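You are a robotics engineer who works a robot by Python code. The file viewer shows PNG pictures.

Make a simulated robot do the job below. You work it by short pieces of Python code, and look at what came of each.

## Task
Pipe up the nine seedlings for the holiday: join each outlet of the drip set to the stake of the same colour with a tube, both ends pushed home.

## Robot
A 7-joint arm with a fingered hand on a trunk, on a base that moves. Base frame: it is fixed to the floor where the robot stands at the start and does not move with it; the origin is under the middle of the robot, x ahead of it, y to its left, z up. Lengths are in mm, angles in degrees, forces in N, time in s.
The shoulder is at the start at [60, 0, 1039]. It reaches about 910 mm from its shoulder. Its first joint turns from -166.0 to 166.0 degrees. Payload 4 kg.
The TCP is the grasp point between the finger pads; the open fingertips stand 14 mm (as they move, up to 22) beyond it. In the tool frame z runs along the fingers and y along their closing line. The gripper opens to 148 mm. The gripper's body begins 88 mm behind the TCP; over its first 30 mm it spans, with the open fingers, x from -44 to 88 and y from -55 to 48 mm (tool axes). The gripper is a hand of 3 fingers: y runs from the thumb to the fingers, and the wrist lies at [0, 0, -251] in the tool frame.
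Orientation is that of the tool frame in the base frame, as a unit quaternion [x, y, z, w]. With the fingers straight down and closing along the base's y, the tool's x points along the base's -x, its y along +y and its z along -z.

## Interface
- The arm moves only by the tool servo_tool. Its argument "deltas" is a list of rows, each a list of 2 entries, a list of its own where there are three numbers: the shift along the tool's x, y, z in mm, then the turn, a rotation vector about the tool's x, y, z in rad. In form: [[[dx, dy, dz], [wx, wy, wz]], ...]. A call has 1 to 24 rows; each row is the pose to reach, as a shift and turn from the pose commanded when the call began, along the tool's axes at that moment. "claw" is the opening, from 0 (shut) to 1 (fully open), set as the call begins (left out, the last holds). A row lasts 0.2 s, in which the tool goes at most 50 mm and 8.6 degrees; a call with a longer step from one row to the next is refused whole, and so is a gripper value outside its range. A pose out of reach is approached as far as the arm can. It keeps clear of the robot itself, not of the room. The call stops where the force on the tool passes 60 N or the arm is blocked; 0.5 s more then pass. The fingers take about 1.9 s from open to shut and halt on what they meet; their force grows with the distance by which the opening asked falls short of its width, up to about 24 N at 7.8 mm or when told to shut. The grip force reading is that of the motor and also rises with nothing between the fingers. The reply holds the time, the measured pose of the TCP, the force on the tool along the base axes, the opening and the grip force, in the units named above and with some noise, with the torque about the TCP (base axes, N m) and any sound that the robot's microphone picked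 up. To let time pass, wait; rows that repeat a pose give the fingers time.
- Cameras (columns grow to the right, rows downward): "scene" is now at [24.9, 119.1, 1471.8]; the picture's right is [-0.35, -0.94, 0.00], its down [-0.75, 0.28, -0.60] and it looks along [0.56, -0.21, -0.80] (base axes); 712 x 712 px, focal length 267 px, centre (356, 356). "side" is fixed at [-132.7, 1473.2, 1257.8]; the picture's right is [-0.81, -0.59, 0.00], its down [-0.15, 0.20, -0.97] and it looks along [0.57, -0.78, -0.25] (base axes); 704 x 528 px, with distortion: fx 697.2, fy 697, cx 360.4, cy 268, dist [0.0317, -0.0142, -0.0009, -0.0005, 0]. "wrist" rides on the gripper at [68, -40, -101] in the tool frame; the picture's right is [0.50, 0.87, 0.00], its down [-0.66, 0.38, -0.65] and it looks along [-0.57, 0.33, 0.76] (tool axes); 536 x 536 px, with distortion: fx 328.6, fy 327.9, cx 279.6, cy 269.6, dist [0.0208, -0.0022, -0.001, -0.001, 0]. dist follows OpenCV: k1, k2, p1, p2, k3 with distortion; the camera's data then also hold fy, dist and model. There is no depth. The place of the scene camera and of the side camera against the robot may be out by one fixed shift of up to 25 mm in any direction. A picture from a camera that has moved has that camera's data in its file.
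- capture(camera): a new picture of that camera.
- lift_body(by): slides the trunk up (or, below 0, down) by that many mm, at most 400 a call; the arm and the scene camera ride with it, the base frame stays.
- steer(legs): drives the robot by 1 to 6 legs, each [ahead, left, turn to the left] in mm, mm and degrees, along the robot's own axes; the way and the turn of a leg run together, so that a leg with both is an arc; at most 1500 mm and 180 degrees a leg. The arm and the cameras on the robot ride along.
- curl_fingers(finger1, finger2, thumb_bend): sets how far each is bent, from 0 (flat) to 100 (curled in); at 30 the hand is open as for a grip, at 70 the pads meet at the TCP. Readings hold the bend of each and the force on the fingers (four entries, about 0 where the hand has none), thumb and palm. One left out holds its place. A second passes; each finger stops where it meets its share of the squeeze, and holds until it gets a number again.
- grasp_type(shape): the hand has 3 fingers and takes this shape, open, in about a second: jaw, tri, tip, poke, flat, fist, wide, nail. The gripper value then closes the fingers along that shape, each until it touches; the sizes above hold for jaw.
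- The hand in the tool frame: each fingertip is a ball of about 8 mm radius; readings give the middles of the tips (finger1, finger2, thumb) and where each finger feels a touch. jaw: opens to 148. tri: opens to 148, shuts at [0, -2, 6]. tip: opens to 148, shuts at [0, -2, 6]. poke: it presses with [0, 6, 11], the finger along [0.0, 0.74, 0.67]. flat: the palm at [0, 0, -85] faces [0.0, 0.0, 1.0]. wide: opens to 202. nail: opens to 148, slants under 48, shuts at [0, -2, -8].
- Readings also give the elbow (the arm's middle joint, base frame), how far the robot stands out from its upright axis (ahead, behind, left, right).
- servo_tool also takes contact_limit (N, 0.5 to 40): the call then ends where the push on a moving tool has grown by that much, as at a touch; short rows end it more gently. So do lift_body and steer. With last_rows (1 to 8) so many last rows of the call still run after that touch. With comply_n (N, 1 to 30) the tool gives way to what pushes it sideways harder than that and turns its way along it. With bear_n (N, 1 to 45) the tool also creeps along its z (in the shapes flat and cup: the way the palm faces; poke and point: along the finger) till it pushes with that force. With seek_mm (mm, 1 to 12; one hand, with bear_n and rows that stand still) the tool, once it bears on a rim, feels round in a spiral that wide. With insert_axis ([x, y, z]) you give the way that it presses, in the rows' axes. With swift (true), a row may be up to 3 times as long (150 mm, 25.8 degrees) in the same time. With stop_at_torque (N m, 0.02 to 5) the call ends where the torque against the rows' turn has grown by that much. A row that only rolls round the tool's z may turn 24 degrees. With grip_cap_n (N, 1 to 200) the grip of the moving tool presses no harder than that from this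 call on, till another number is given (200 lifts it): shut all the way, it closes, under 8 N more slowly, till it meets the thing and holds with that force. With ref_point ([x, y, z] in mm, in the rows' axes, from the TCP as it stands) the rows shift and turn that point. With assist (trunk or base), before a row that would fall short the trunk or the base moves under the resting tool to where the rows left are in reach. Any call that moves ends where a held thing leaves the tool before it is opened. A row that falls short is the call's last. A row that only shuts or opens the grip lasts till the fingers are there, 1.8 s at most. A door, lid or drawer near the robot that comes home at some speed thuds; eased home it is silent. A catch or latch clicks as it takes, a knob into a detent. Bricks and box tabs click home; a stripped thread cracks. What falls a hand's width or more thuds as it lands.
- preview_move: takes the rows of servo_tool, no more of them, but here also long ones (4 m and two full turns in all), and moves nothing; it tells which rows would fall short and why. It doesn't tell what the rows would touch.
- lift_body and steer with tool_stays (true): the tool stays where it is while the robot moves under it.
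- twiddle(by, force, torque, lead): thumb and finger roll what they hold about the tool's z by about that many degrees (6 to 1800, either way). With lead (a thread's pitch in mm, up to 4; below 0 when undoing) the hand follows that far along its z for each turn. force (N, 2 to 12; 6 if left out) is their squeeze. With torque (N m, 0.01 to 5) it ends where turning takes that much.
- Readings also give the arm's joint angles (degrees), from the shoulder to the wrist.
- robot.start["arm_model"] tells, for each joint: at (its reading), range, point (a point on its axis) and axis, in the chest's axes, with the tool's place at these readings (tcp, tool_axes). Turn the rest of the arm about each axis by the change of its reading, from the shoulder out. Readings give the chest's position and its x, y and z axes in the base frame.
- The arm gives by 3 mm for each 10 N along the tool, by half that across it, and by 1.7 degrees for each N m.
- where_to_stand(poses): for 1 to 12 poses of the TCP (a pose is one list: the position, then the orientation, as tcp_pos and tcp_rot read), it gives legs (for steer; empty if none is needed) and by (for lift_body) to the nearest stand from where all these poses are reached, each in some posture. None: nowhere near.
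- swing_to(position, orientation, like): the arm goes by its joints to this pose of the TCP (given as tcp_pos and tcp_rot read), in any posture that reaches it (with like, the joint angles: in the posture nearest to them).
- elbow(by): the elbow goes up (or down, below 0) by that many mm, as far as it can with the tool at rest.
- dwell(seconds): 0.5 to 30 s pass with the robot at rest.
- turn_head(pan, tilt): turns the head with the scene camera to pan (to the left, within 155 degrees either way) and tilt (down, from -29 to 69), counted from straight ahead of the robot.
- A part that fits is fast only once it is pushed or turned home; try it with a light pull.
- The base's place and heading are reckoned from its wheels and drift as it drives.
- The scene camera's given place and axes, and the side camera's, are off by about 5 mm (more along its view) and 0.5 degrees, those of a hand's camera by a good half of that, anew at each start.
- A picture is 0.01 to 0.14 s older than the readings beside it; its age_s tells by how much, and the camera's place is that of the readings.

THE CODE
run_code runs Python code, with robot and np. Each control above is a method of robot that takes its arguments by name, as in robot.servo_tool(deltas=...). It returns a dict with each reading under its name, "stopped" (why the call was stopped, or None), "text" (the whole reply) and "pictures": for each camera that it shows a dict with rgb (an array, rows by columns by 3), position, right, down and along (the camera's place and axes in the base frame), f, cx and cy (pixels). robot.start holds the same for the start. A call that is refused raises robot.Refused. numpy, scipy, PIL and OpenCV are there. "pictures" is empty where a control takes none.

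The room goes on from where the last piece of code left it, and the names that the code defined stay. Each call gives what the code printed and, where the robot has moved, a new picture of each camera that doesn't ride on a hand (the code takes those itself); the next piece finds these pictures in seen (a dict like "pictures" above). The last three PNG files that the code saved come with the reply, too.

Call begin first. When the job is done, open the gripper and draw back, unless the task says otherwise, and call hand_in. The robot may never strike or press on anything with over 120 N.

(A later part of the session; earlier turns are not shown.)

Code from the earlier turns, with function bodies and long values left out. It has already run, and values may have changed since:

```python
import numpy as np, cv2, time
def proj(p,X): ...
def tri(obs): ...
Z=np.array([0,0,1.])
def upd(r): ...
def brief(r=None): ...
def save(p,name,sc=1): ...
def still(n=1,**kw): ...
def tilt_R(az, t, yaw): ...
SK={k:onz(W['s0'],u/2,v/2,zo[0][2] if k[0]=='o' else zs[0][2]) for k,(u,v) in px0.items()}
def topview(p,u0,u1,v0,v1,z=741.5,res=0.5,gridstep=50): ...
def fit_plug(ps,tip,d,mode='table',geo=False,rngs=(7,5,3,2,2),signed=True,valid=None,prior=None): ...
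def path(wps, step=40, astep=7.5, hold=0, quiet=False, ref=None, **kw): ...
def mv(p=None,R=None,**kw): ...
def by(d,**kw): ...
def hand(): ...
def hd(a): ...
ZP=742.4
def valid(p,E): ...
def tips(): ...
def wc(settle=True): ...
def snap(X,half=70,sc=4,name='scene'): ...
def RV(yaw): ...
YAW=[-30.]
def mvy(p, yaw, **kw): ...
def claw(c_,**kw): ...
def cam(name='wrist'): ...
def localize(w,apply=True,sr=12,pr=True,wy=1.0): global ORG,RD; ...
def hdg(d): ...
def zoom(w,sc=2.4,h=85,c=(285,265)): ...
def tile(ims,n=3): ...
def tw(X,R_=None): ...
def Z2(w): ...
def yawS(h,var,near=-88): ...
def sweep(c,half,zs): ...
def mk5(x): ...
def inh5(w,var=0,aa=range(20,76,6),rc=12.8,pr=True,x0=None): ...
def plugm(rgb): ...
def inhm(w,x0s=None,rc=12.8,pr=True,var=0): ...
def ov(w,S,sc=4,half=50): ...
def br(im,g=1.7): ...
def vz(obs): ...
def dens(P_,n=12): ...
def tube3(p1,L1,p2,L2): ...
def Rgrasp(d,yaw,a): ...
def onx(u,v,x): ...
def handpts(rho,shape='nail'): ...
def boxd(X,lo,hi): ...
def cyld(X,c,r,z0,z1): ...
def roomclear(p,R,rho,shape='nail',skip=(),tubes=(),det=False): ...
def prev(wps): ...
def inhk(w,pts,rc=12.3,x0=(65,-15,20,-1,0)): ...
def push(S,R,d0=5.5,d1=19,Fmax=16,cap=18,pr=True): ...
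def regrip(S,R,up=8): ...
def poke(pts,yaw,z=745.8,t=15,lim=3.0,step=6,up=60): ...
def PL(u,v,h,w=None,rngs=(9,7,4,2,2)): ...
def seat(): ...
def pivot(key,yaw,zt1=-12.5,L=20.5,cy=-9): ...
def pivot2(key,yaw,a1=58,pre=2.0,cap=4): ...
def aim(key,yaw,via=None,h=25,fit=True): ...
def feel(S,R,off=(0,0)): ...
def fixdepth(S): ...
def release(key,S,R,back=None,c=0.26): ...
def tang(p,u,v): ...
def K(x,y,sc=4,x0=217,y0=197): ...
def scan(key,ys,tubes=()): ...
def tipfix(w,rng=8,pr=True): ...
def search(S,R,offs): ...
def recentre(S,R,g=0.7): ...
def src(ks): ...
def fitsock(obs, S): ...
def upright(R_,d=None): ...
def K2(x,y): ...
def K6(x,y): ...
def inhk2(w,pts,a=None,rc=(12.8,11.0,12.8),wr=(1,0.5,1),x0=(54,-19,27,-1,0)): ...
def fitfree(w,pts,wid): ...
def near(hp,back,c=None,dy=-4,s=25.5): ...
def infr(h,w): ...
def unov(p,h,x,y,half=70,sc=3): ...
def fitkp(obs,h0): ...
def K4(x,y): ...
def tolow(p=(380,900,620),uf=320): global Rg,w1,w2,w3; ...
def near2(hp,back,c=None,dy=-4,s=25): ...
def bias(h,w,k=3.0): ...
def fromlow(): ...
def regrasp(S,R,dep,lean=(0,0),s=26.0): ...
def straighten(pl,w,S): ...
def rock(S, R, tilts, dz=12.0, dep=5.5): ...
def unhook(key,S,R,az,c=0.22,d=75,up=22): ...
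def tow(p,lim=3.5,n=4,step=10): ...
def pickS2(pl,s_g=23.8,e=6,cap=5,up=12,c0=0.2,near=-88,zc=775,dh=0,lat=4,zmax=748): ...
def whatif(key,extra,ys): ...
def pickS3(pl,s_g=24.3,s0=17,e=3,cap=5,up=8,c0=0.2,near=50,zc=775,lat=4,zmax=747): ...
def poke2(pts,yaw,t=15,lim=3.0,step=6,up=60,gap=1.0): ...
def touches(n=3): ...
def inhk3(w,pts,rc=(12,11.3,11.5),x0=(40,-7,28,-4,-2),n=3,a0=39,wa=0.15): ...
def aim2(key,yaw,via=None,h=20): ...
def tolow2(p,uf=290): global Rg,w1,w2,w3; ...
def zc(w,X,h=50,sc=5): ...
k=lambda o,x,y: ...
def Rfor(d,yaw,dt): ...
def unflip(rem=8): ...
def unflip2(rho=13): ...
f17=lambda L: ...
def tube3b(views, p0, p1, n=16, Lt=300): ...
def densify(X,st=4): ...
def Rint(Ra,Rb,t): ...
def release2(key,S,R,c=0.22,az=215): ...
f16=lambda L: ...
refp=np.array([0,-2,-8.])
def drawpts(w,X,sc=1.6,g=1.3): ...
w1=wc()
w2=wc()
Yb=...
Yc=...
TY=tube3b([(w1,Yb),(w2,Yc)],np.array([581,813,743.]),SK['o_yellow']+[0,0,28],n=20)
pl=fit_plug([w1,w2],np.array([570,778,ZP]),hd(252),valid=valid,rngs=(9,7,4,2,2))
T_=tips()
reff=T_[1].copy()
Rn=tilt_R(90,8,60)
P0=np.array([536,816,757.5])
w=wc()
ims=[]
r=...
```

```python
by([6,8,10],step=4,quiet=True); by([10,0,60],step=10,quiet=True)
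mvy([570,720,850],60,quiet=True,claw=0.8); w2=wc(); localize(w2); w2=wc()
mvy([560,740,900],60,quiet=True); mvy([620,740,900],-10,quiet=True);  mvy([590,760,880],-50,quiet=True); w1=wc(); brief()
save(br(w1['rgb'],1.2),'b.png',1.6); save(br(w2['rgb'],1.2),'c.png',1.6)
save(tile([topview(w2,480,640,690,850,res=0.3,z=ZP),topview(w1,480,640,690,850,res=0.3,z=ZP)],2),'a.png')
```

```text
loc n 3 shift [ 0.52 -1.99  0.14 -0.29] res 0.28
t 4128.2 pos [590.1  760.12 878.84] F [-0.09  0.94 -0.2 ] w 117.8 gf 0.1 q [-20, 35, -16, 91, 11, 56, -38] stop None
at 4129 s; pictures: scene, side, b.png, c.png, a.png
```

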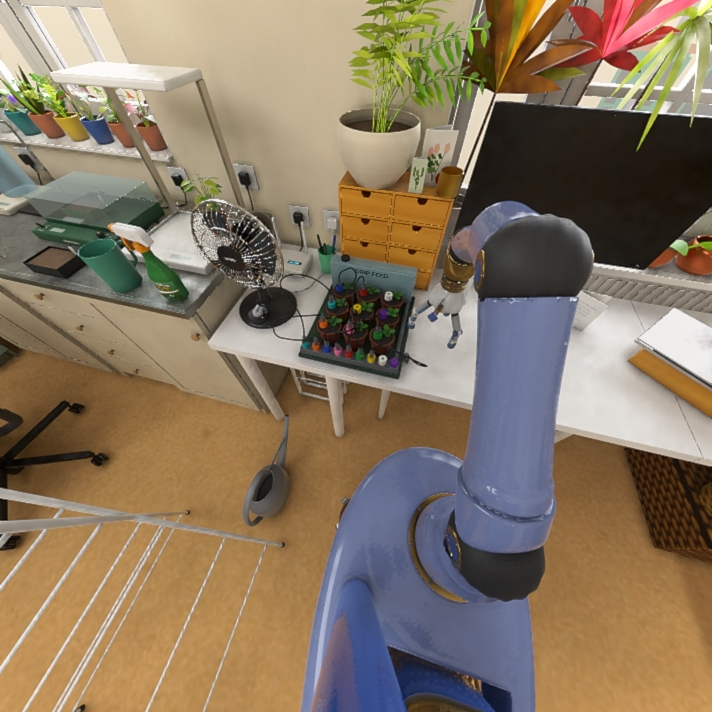

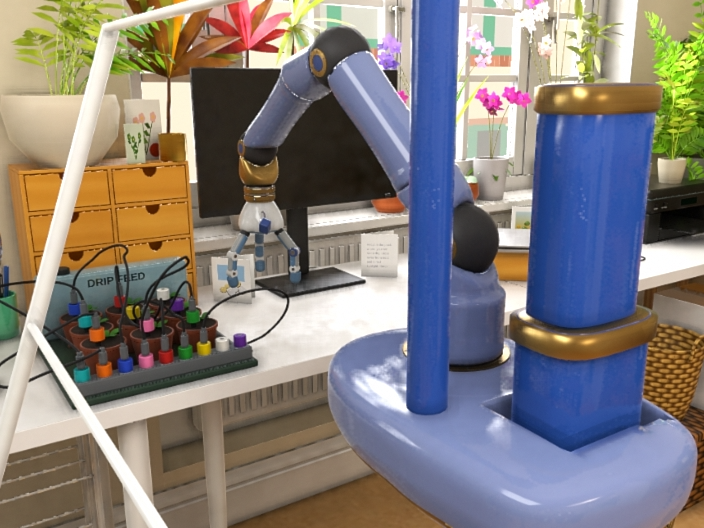

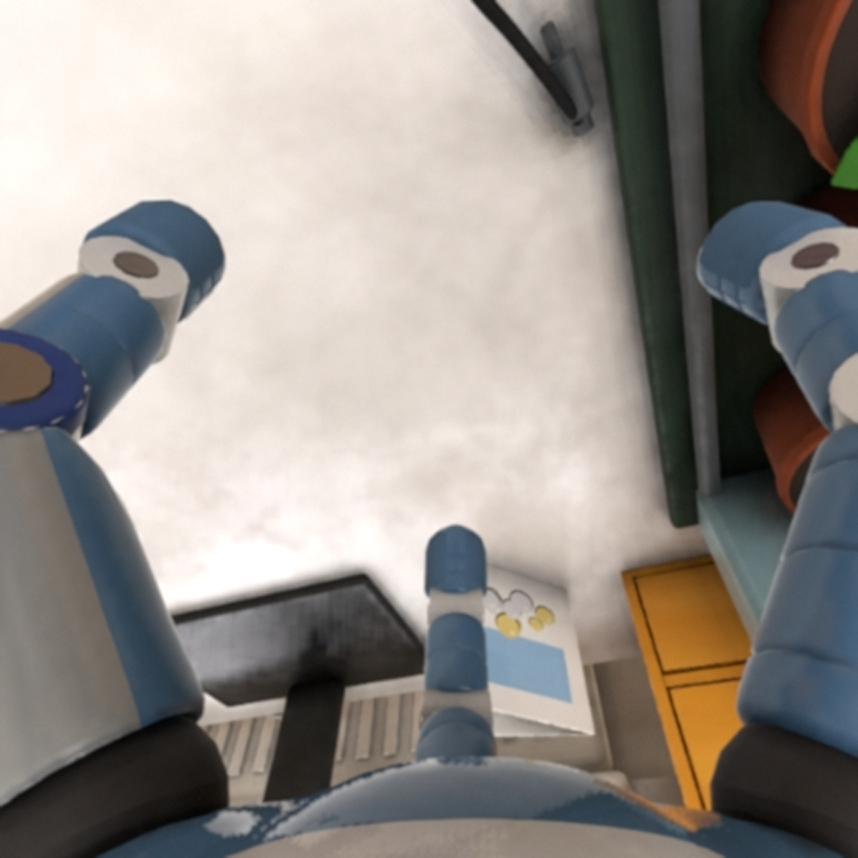

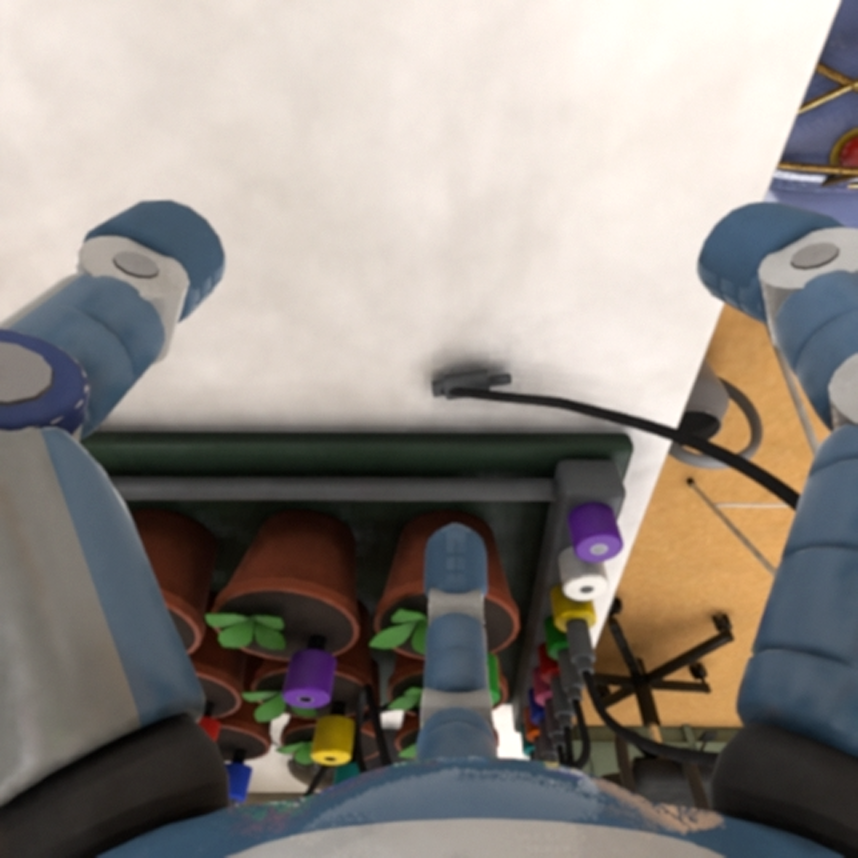

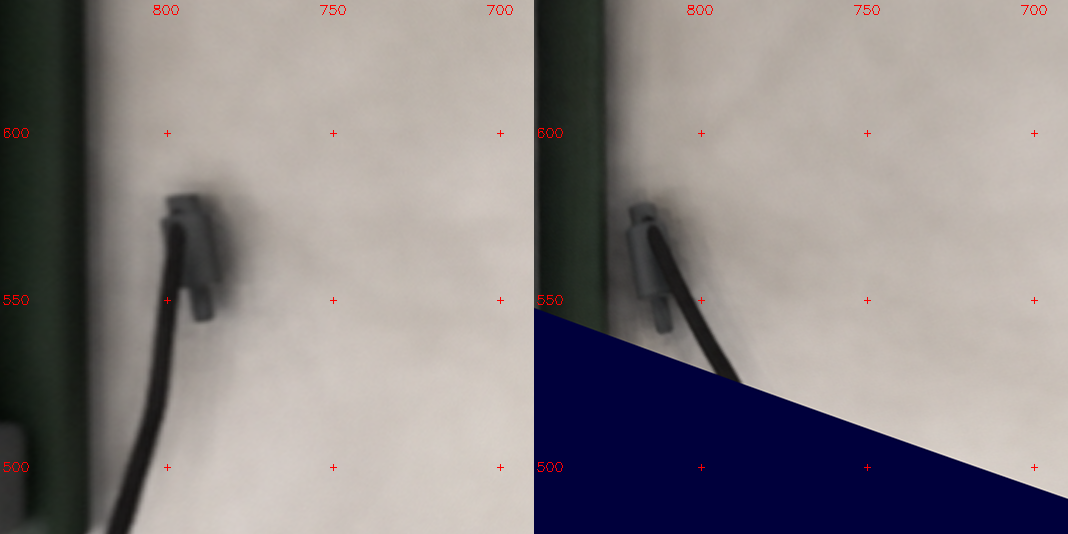

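```python
upd(robot.grasp_type(shape='nail'))
mvy([600,720,900],35,quiet=True,claw=0.28)
Pp=(TY[4]+TY[5])/2; t_=TY[6]-TY[3]; t_/=np.linalg.norm(t_)
Rp=tilt_R(270,25,45); YAW[0]=45
na=Rp[:,2]+1.0*hd(140); na-=t_*(na@t_); na/=np.linalg.norm(na); print(Pp,'t',t_,'na',na,'t in tool',Rp.T@t_,'na tool',Rp.T@na)
for d in [60,40,20,0]: print(d,roomclear(Pp-d*na-Rp@refp,Rp,29,tubes=[densify(TY)],det=False),roomclear(Pp-d*na-Rp@refp,Rp,29))
r=mv(Pp-85*na+[0,-15,25],Rp,ref=refp,step=15,astep=4); w=wc()
save(drawpts(w,TY),'a.png')
```

```text
[499.5  783.02 787.57] t [-0.52 -0.37  0.77] na [-0.78  0.57 -0.26] t in tool [ 0.37  0.36 -0.85] na tool [0.27 0.84 0.47]
60 (26.7, 'tube0', 5) (48.3, 'slab', 30)
40 (12.5, 'tube0', 0) (43.1, 'slab', 30)
20 (5.3, 'tube0', 0) (34.2, 'o_purple', 17)
0 (5.8, 'tube0', 46) (17.4, 'o_purple', 17)
t 4136.5 pos [565.88 725.68 828.24] F [-1.09 -0.27  0.6 ] w 38.7 gf 0.0 q [22, 39, 19, 101, 18, 46, -154] stop None
at 4137 s; pictures: scene, side, a.png
```

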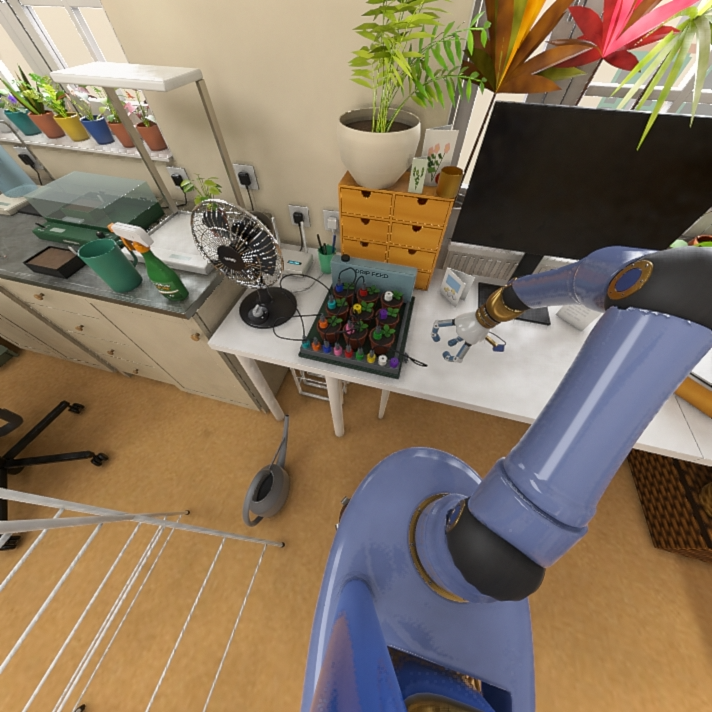

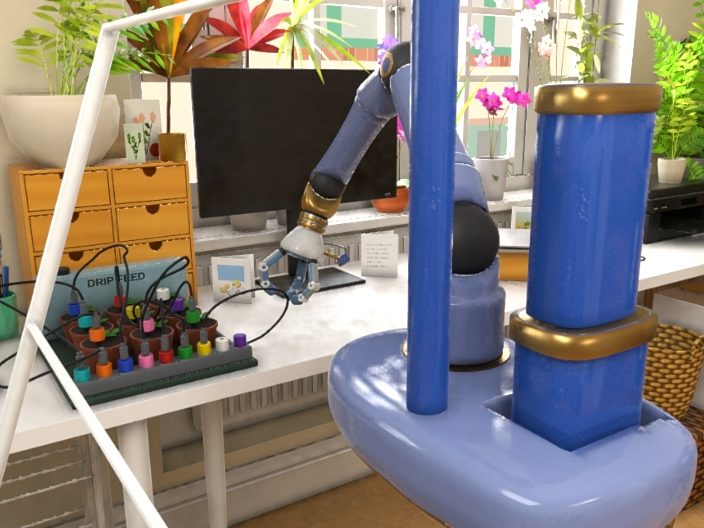

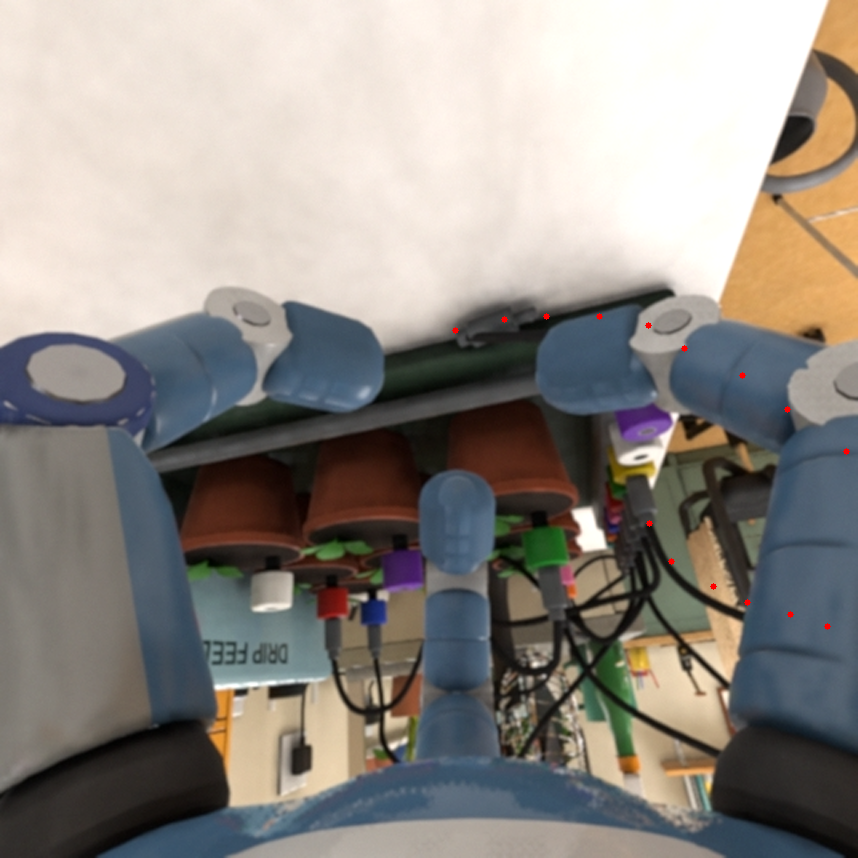

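```python
mv(Pp-50*na+[-15,-18,0],Rp,ref=refp,step=10,quiet=True); w1=wc()
mv(Pp-40*na+[0,0,-12],Rp,ref=refp,step=8,quiet=True); w2=wc()
ps=cam('side')
save(tile([drawpts(w1,TY,1.3),drawpts(w2,TY,1.3)],2),'a.png')
im=ps['rgb'].copy(); im=cv2.resize(im,None,fx=4,fy=4,interpolation=cv2.INTER_CUBIC)
for q in proj(ps,TY): cv2.circle(im,(int((q[0]+.5)*4),int((q[1]+.5)*4)),3,(255,0,0),-1)
save(im[1050:1550,750:1400],'b.png')
```

```text
at 4141 s; pictures: scene, side, a.png, b.png
```

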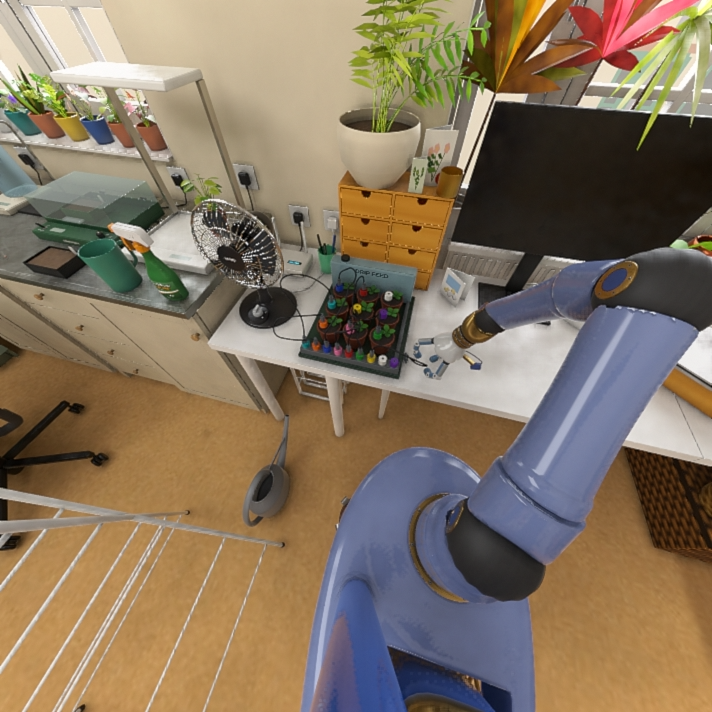

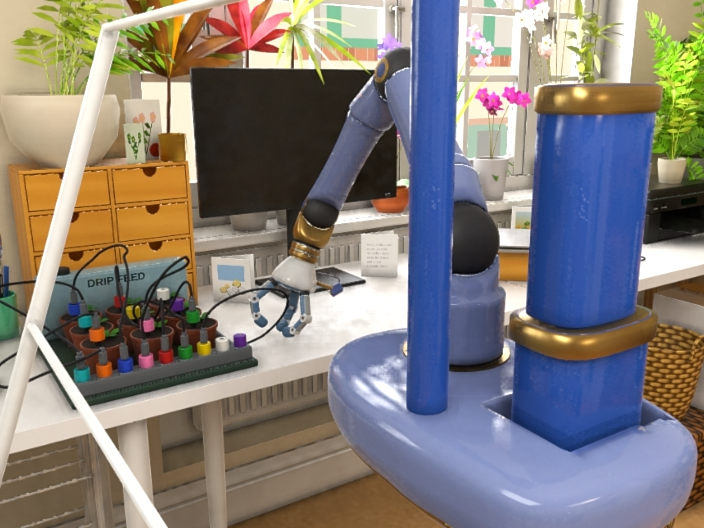

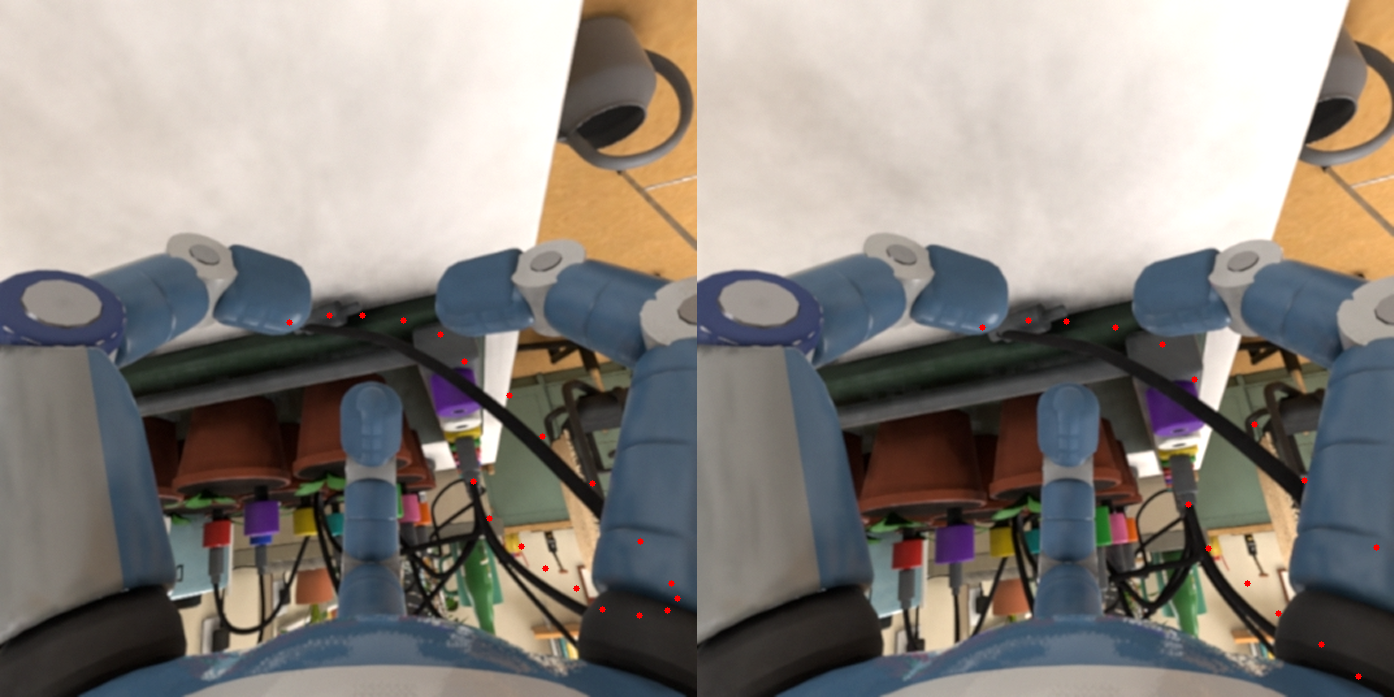

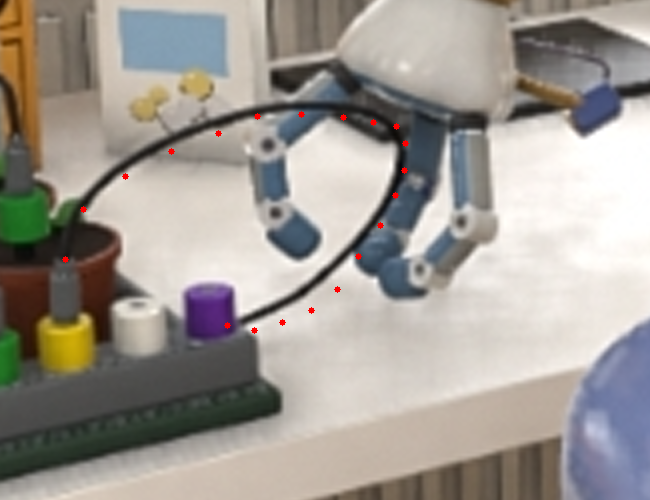

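```python
Ls=[((x+750+.5)/4-.5,(y+1050+.5)/4-.5) for x,y in [(245,318),(290,298),(330,268),(360,238),(385,205),(400,170),(402,135)]]
Lw=[((x-697+.5)/1.3-.5,(y+.5)/1.3-.5) for x,y in [(1003,335),(1050,338),(1100,352),(1150,380),(1200,410),(1250,450),(1298,490)]]
T3=tube3(w2,Lw,ps,Ls); print(T3.round(1))
Lw1=[((x+.5)/1.3-.5,(y+.5)/1.3-.5) for x,y in [(305,329),(350,331),(400,346),(450,376),(500,412),(550,453),(598,498)]]
print(tube3(w1,Lw1,ps,Ls).round(1))
```

```text
[[549.6 761.3 777.5   0. ]
 [543.5 799.8 762.1   0. ]
 [525.2 804.  770.3   0. ]
 [509.  780.8 793.1   0.2]
 [497.4 774.3 806.8   0. ]
 [488.8 768.1 820.4   0.2]
 [481.2 767.2 831.1   0.2]]
[[549.2 757.2 780.9   0.2]
 [538.7 782.9 771.9   0. ]
 [521.6 809.6 770.8   0. ]
 [502.4 775.7 801.7   0.2]
 [489.4 769.  819.2   0. ]
 [478.7 766.9 834.4   0.4]
 [469.3 768.  847.7   0.6]]
at 4141 s; pictures: none, as the robot has not moved
```

```python
Pp=np.array([508,782,792.])
mv(Pp-25*na,Rp,ref=refp,step=6,quiet=True); r=mv(Pp,Rp,ref=refp,step=4,contact_limit=2.5); z0=br(zoom(wc(),2,150,(285,290)),1.4)
still(3,claw=0.12,grip_cap_n=5); still(6,claw=0.0,grip_cap_n=5); hand(); z1=br(zoom(wc(),2,150,(285,290)),1.4)
save(tile([z0,z1],2),'a.png')
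r=path([(Pp+[0,-25,10],Rp),(Pp+[15,-75,50],Rp)],ref=refp,step=6,contact_limit=2.5)
upd(robot.dwell(seconds=1)); w=wc()
save(snap([540,740,800],82,4,'side'),'b.png'); save(br(w['rgb'],1.2),'c.png',1.3)
```

```text
t 4143.7 pos [507.67 786.48 784.04] F [-0.63 -0.06  0.2 ] w 38.7 gf 0.1 q [19, 38, 23, 116, 22, 30, -154] stop None 
  tips [[6.9, 4.3, -7.5], [-8.6, 5.4, -5.3], [0.4, -8.1, -5.6]] ff [0.0, 0.1, 0.0, 0.1, 0.0, 0.0] gf 4.9 touch None F [ 0.23 -0.99  0.3 ]
t 4152.1 pos [518.93 711.84 835.84] F [-0.3   0.42 -1.2 ] w 0.0 gf 4.8 q [27, 33, 22, 111, 19, 43, -158] stop None
at 4154 s; pictures: scene, side, a.png, b.png, c.png
```

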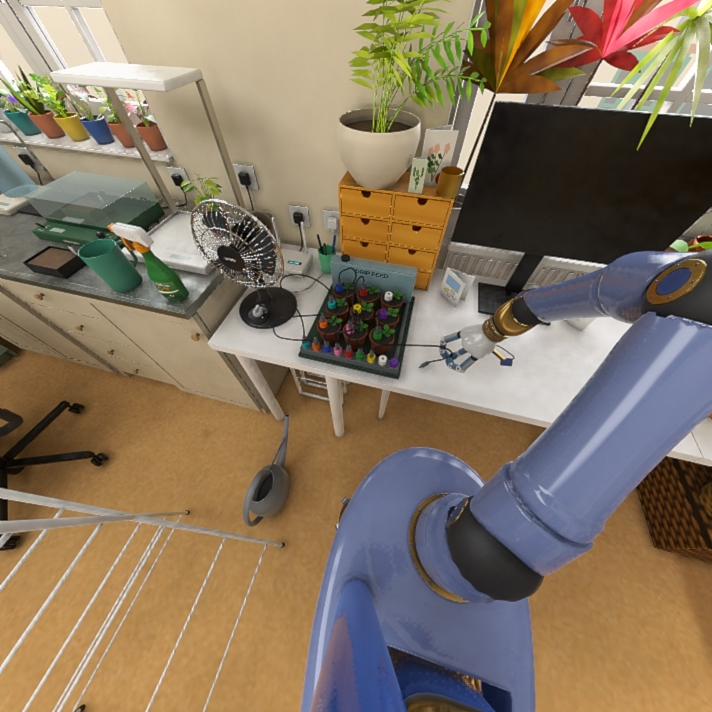

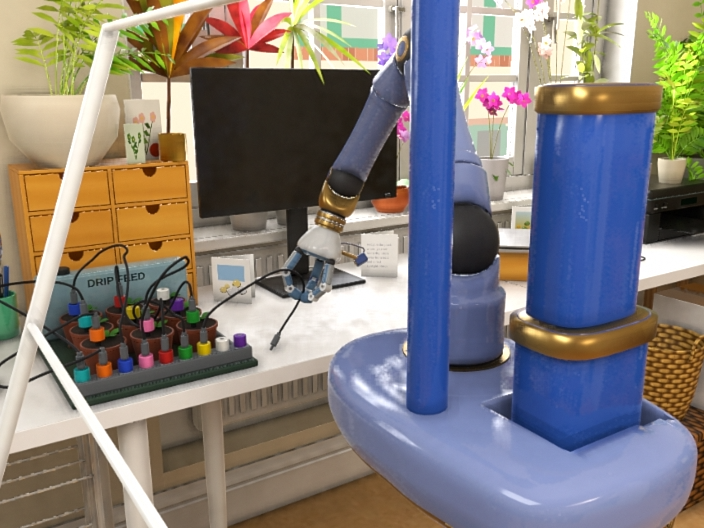

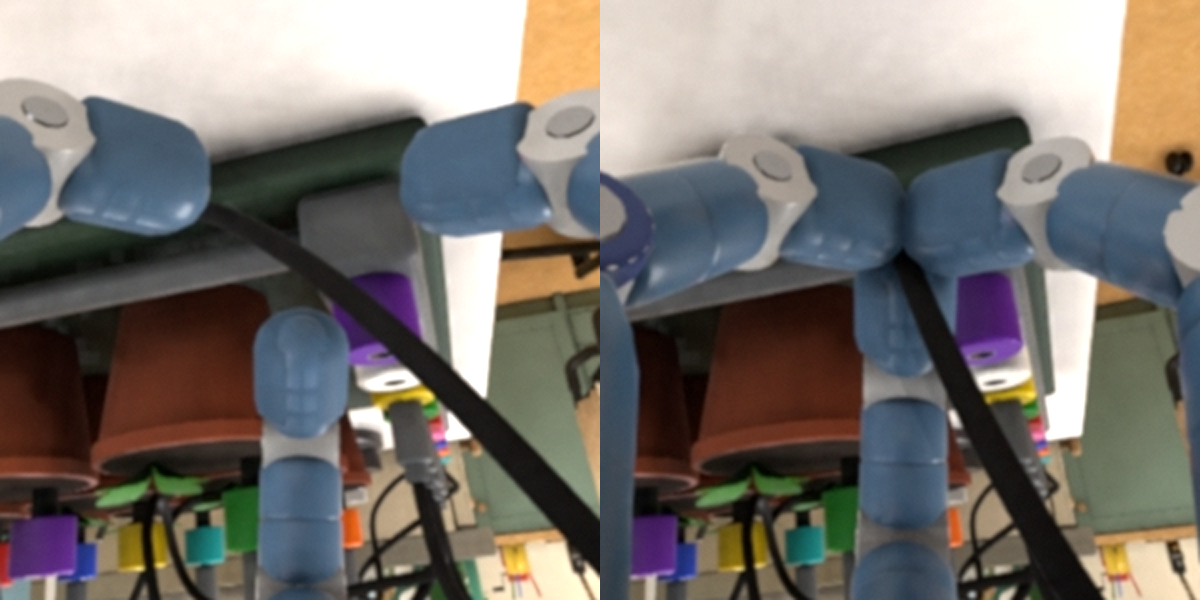

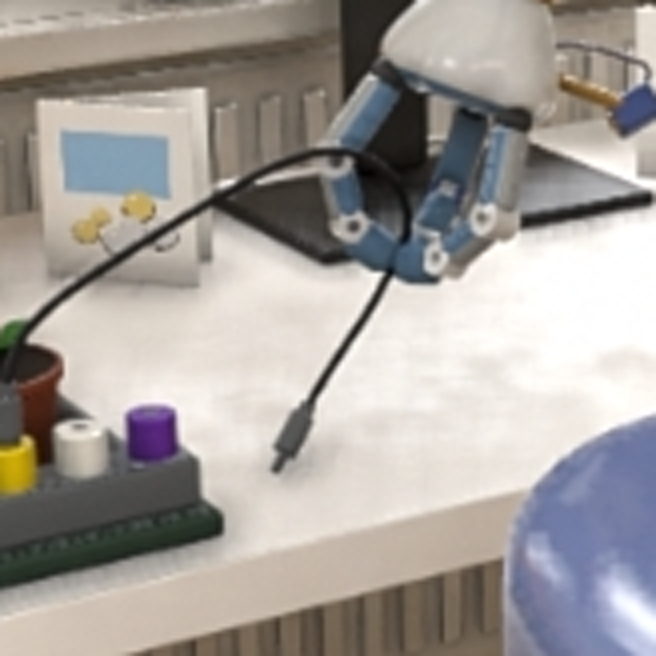

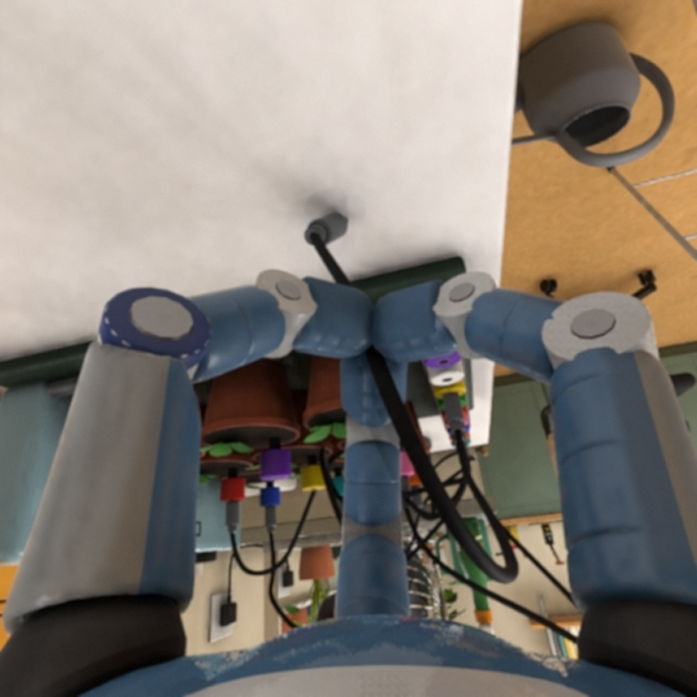

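```python
mv([525,725,870],tilt_R(270,15,45),ref=refp,step=8,astep=3,quiet=True)
mv([545,730,880],tilt_R(175,15,50),ref=refp,step=8,astep=3,quiet=True)
r=mv([560,730,858],tilt_R(170,38,55),ref=refp,step=8,astep=3); upd(robot.dwell(seconds=1))
w=wc(); ps=cam('side')
save(tile([snap([560,740,800],82,4,'side'),snap([580,740,780],41,8)],2),'b.png'); save(br(w['rgb'],1.2),'c.png',1.3)
```

```text
t 4159.7 pos [564.41 728.97 850.04] F [ 0.12 -0.27 -0.9 ] w 0.0 gf 4.2 q [-57, 31, -50, 133, -32, -12, -92] stop None
at 4162 s; pictures: scene, side, b.png, c.png
```

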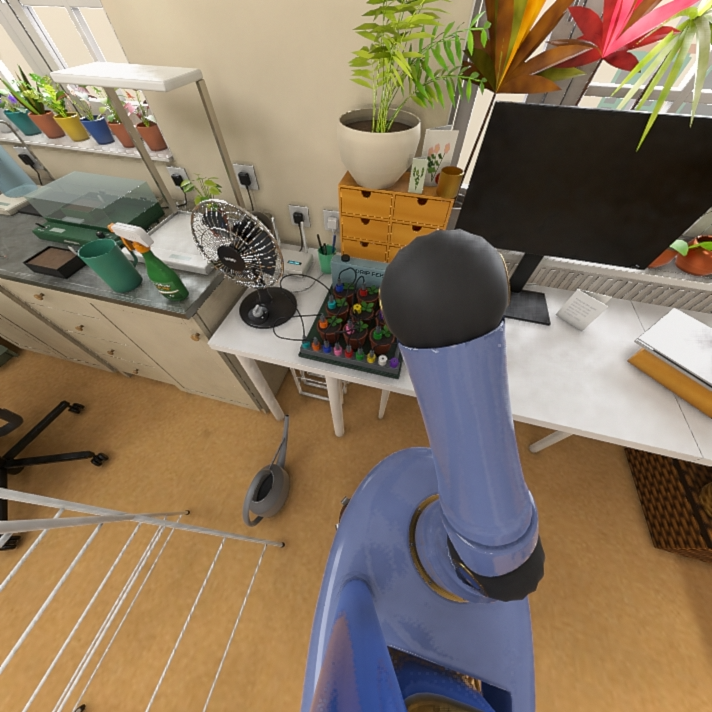

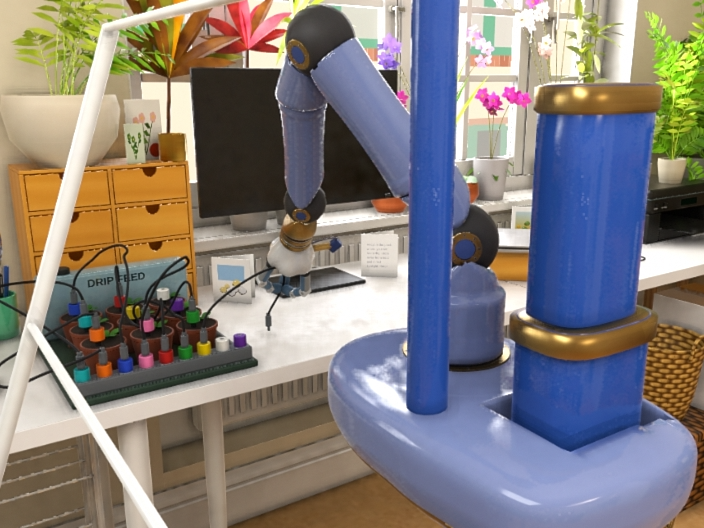

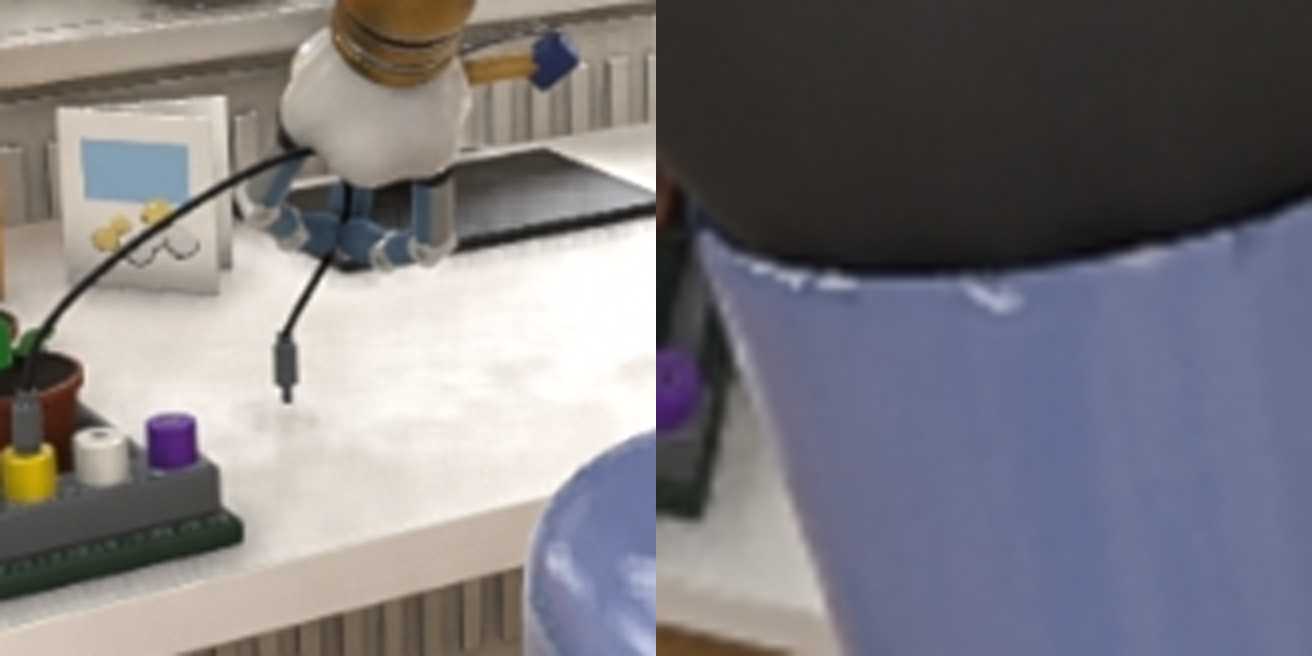

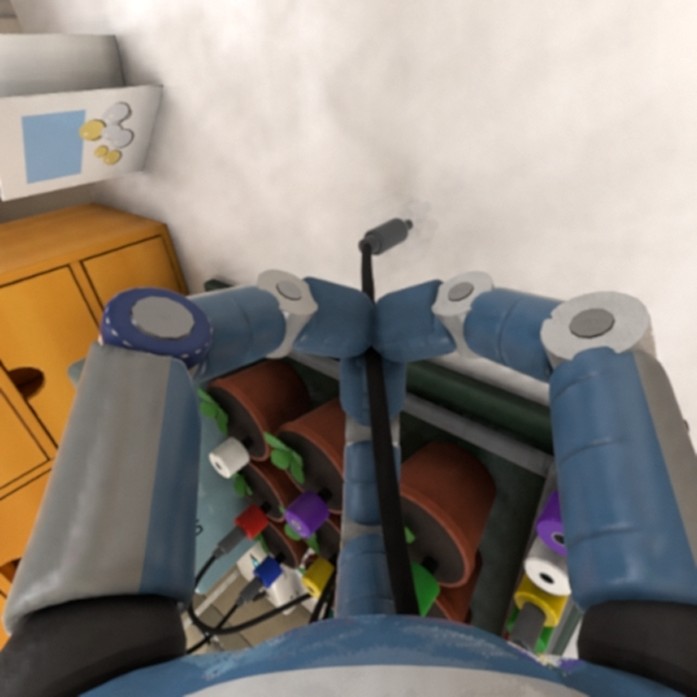

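```python
def snap2px(p,X,half,sc,x,y):
    c_=proj(p,np.array(X,float)); H_,W_=p['rgb'].shape[:2]
    x0=int(np.clip(c_[0]-half,0,W_-2*half));y0=int(np.clip(c_[1]-half,0,H_-2*half))
    return (x0+(x+.5)/sc-.5,y0+(y+.5)/sc-.5)
nose=tri([(w,411/1.3,224/1.3),(ps,*snap2px(ps,[560,740,800],82,4,288,402))]); boot=tri([(w,364/1.3,245/1.3),(ps,*snap2px(ps,[560,740,800],82,4,285,338))]); print(nose,boot)
C0=tw(refp); print(C0)
d0=np.array([614,722,736.5])-nose[0]; ims=[]
r=mv(C0+d0*[1,1,0],None,ref=refp,step=6,quiet=True); upd(robot.dwell(seconds=1.0))
r=mv(C0+d0,None,ref=refp,step=3,quiet=True); ims.append(br(wc()['rgb'],1.1))
hh=hd(322); wps=[(C0+d0-hh*38*np.sin(np.radians(a))-Z*(38*(1-np.cos(np.radians(a)))+a/40),None) for a in (15,30,45,60,72,82)]
r=path(wps,ref=refp,step=4,contact_limit=2.5); w=wc(); ims.append(br(w['rgb'],1.1)); save(tile(ims,2),'a.png')
save(topview(w,500,660,680,840,res=0.3,z=ZP),'b.png'); save(snap([560,740,800],82,4,'side'),'c.png')
```

```text
(array([618.45, 738.26, 743.85]), [0.0, 0.0]) (array([621.46, 737.89, 779.36]), [1.1, 1.1])
[560.57 729.03 857.06]
t 4169.2 pos [529.11 737.02 808.14] F [0.14 0.17 0.  ] w 0.0 gf 4.8 q [-63, 40, -52, 139, -24, -22, -92] stop None
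at 4170 s; pictures: scene, side, a.png, b.png, c.png
```

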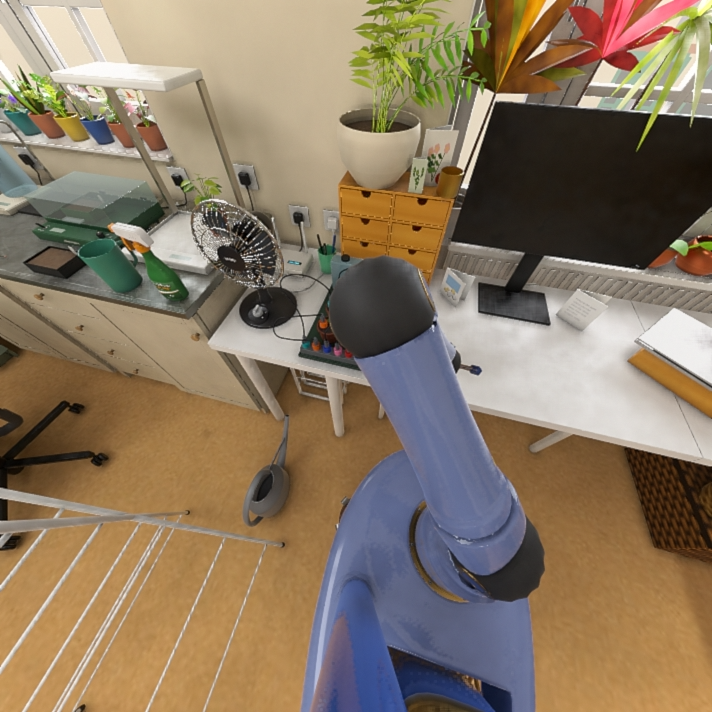

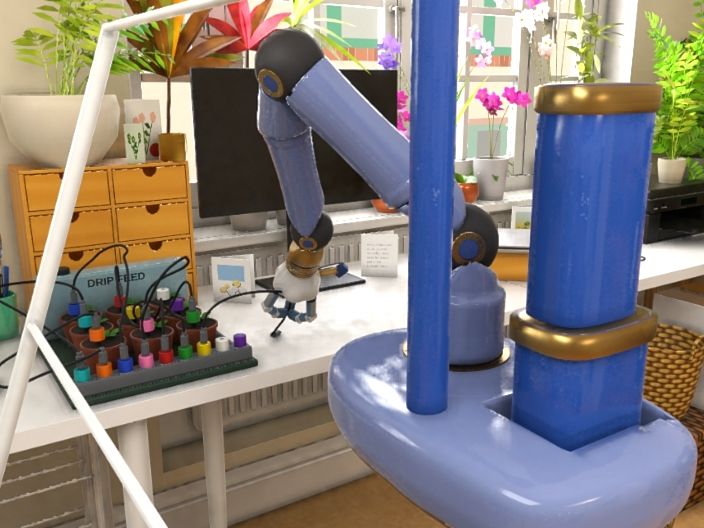

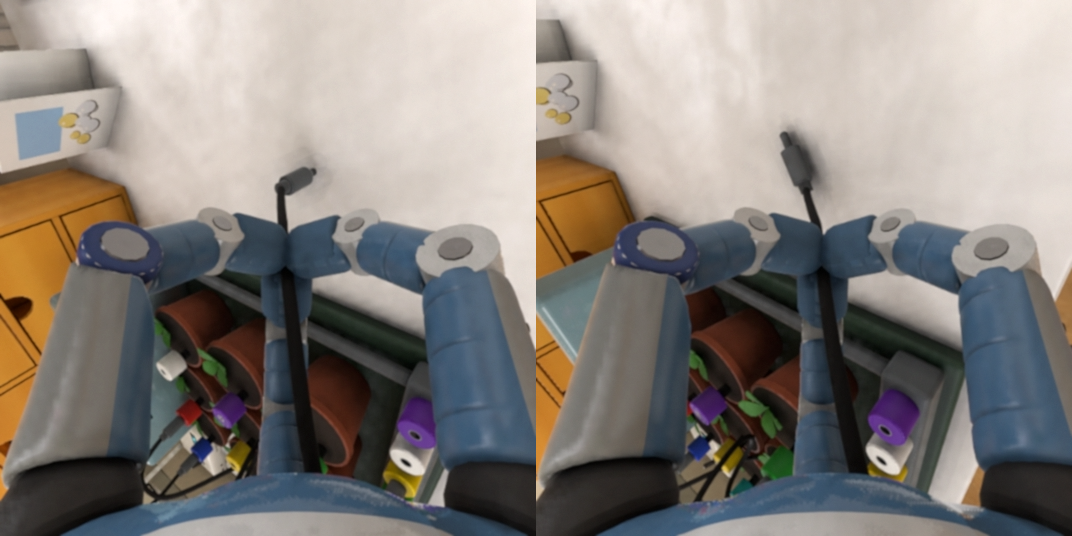

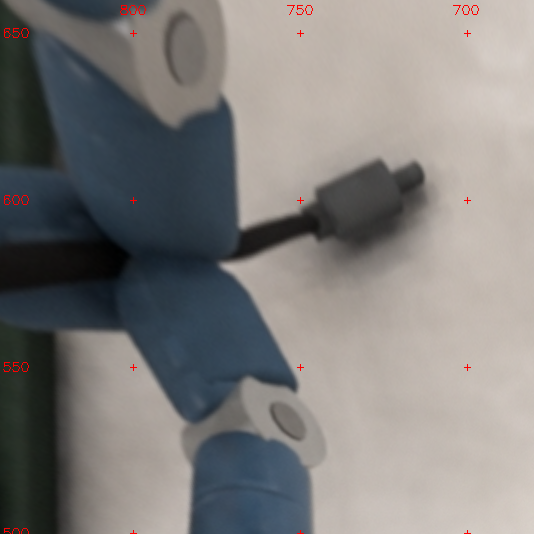

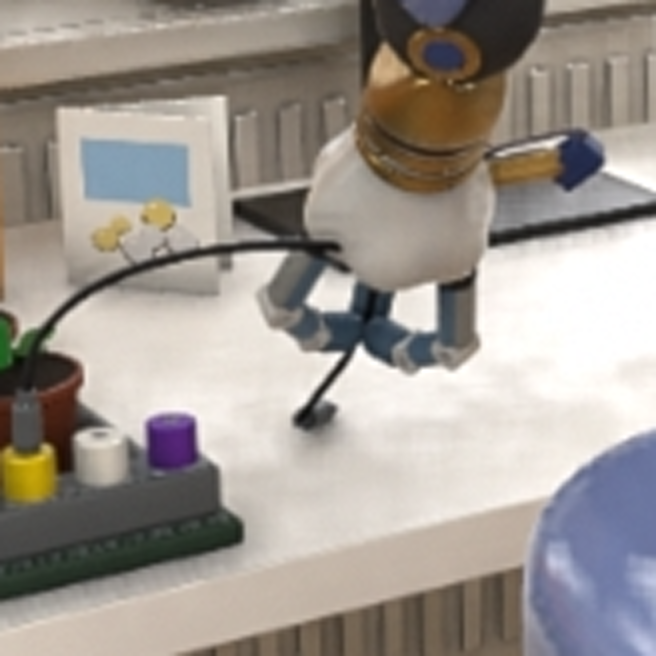

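```python
C1=tw(refp)
r=path([(C1+[0,-3,13],None),(C1+[-14,-3,13],None),(C1+[-30,-2,11],None),(C1+[-32,0,-4],None)],ref=refp,step=3,contact_limit=2.5); w=wc()
save(topview(w,500,660,680,840,res=0.3,z=ZP),'b.png'); save(snap([560,740,800],82,4,'side'),'c.png')
```

```text
t 4174.8 pos [497.94 736.62 805.94] F [-0.91 -0.41 -0.5 ] w 0.0 gf 5.0 q [-68, 41, -55, 145, -21, -25, -93] stop None
at 4178 s; pictures: scene, side, b.png, c.png
```

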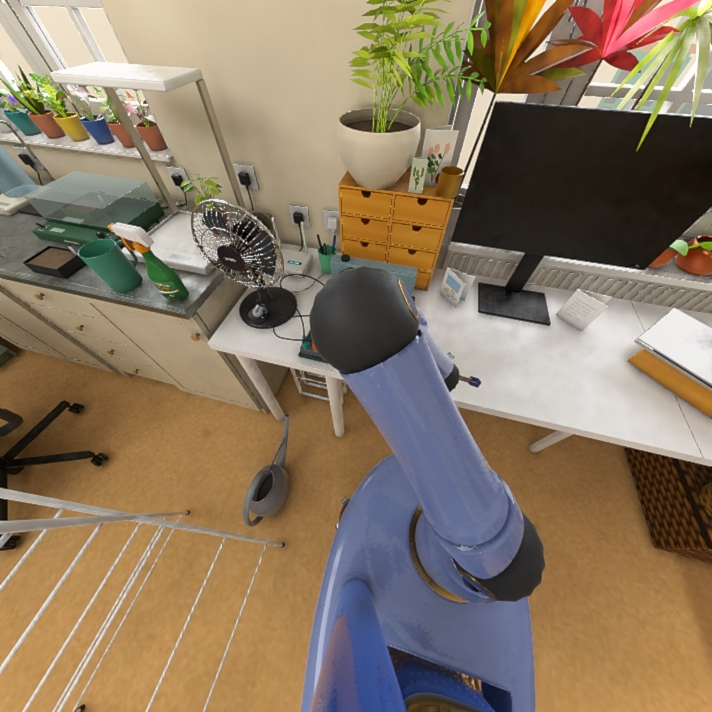

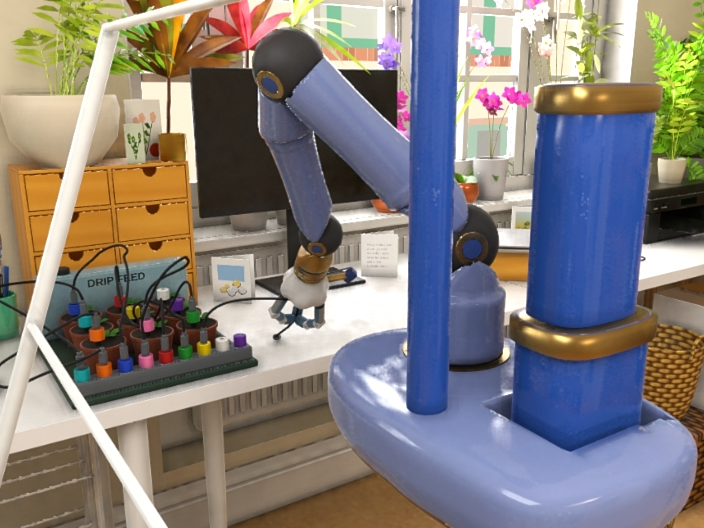

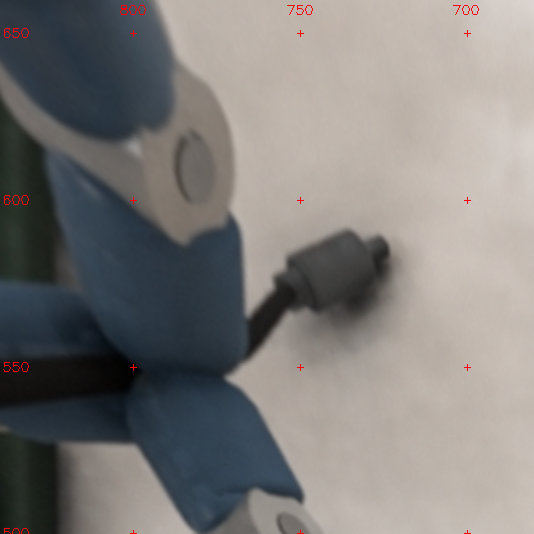

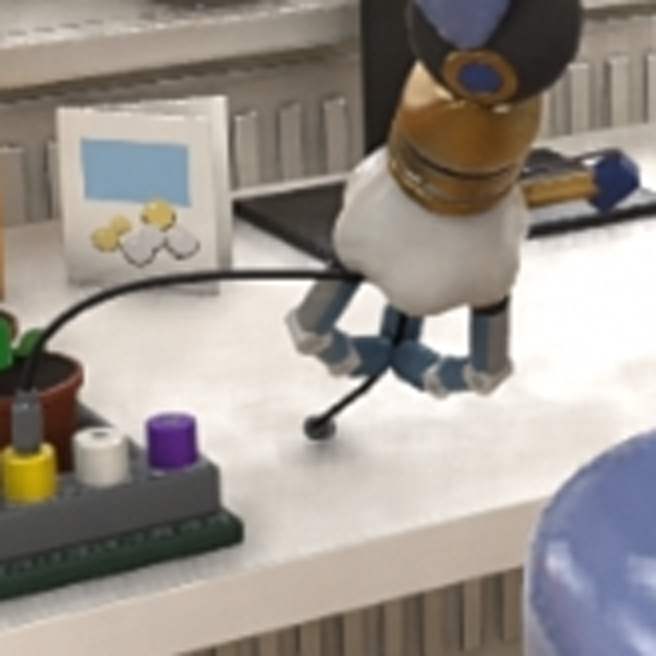

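```python
by([0,0,-9],step=3,quiet=True)
claw(0.15,grip_cap_n=200); claw(0.45); a0=snap([560,740,800],82,4,'side')
r=by([25,-25,20],step=6,quiet=True); a1=snap([560,740,800],82,4,'side')
r=by([35,-35,50],step=10,quiet=True)
r=mv([600,660,900],RV(55),step=15,astep=4); YAW[0]=55
w=wc(); save(topview(w,490,660,670,840,res=0.3,z=ZP),'b.png'); save(tile([a0,a1,snap([560,740,800],82,4,'side')],3),'c.png')
```

```text
t 4193.0 pos [600.16 660.07 899.94] F [ 0.86  0.28 -0.5 ] w 66.8 gf 0.1 q [24, 36, 32, 89, -21, 60, -132] stop None
at 4196 s; pictures: scene, side, b.png, c.png
```

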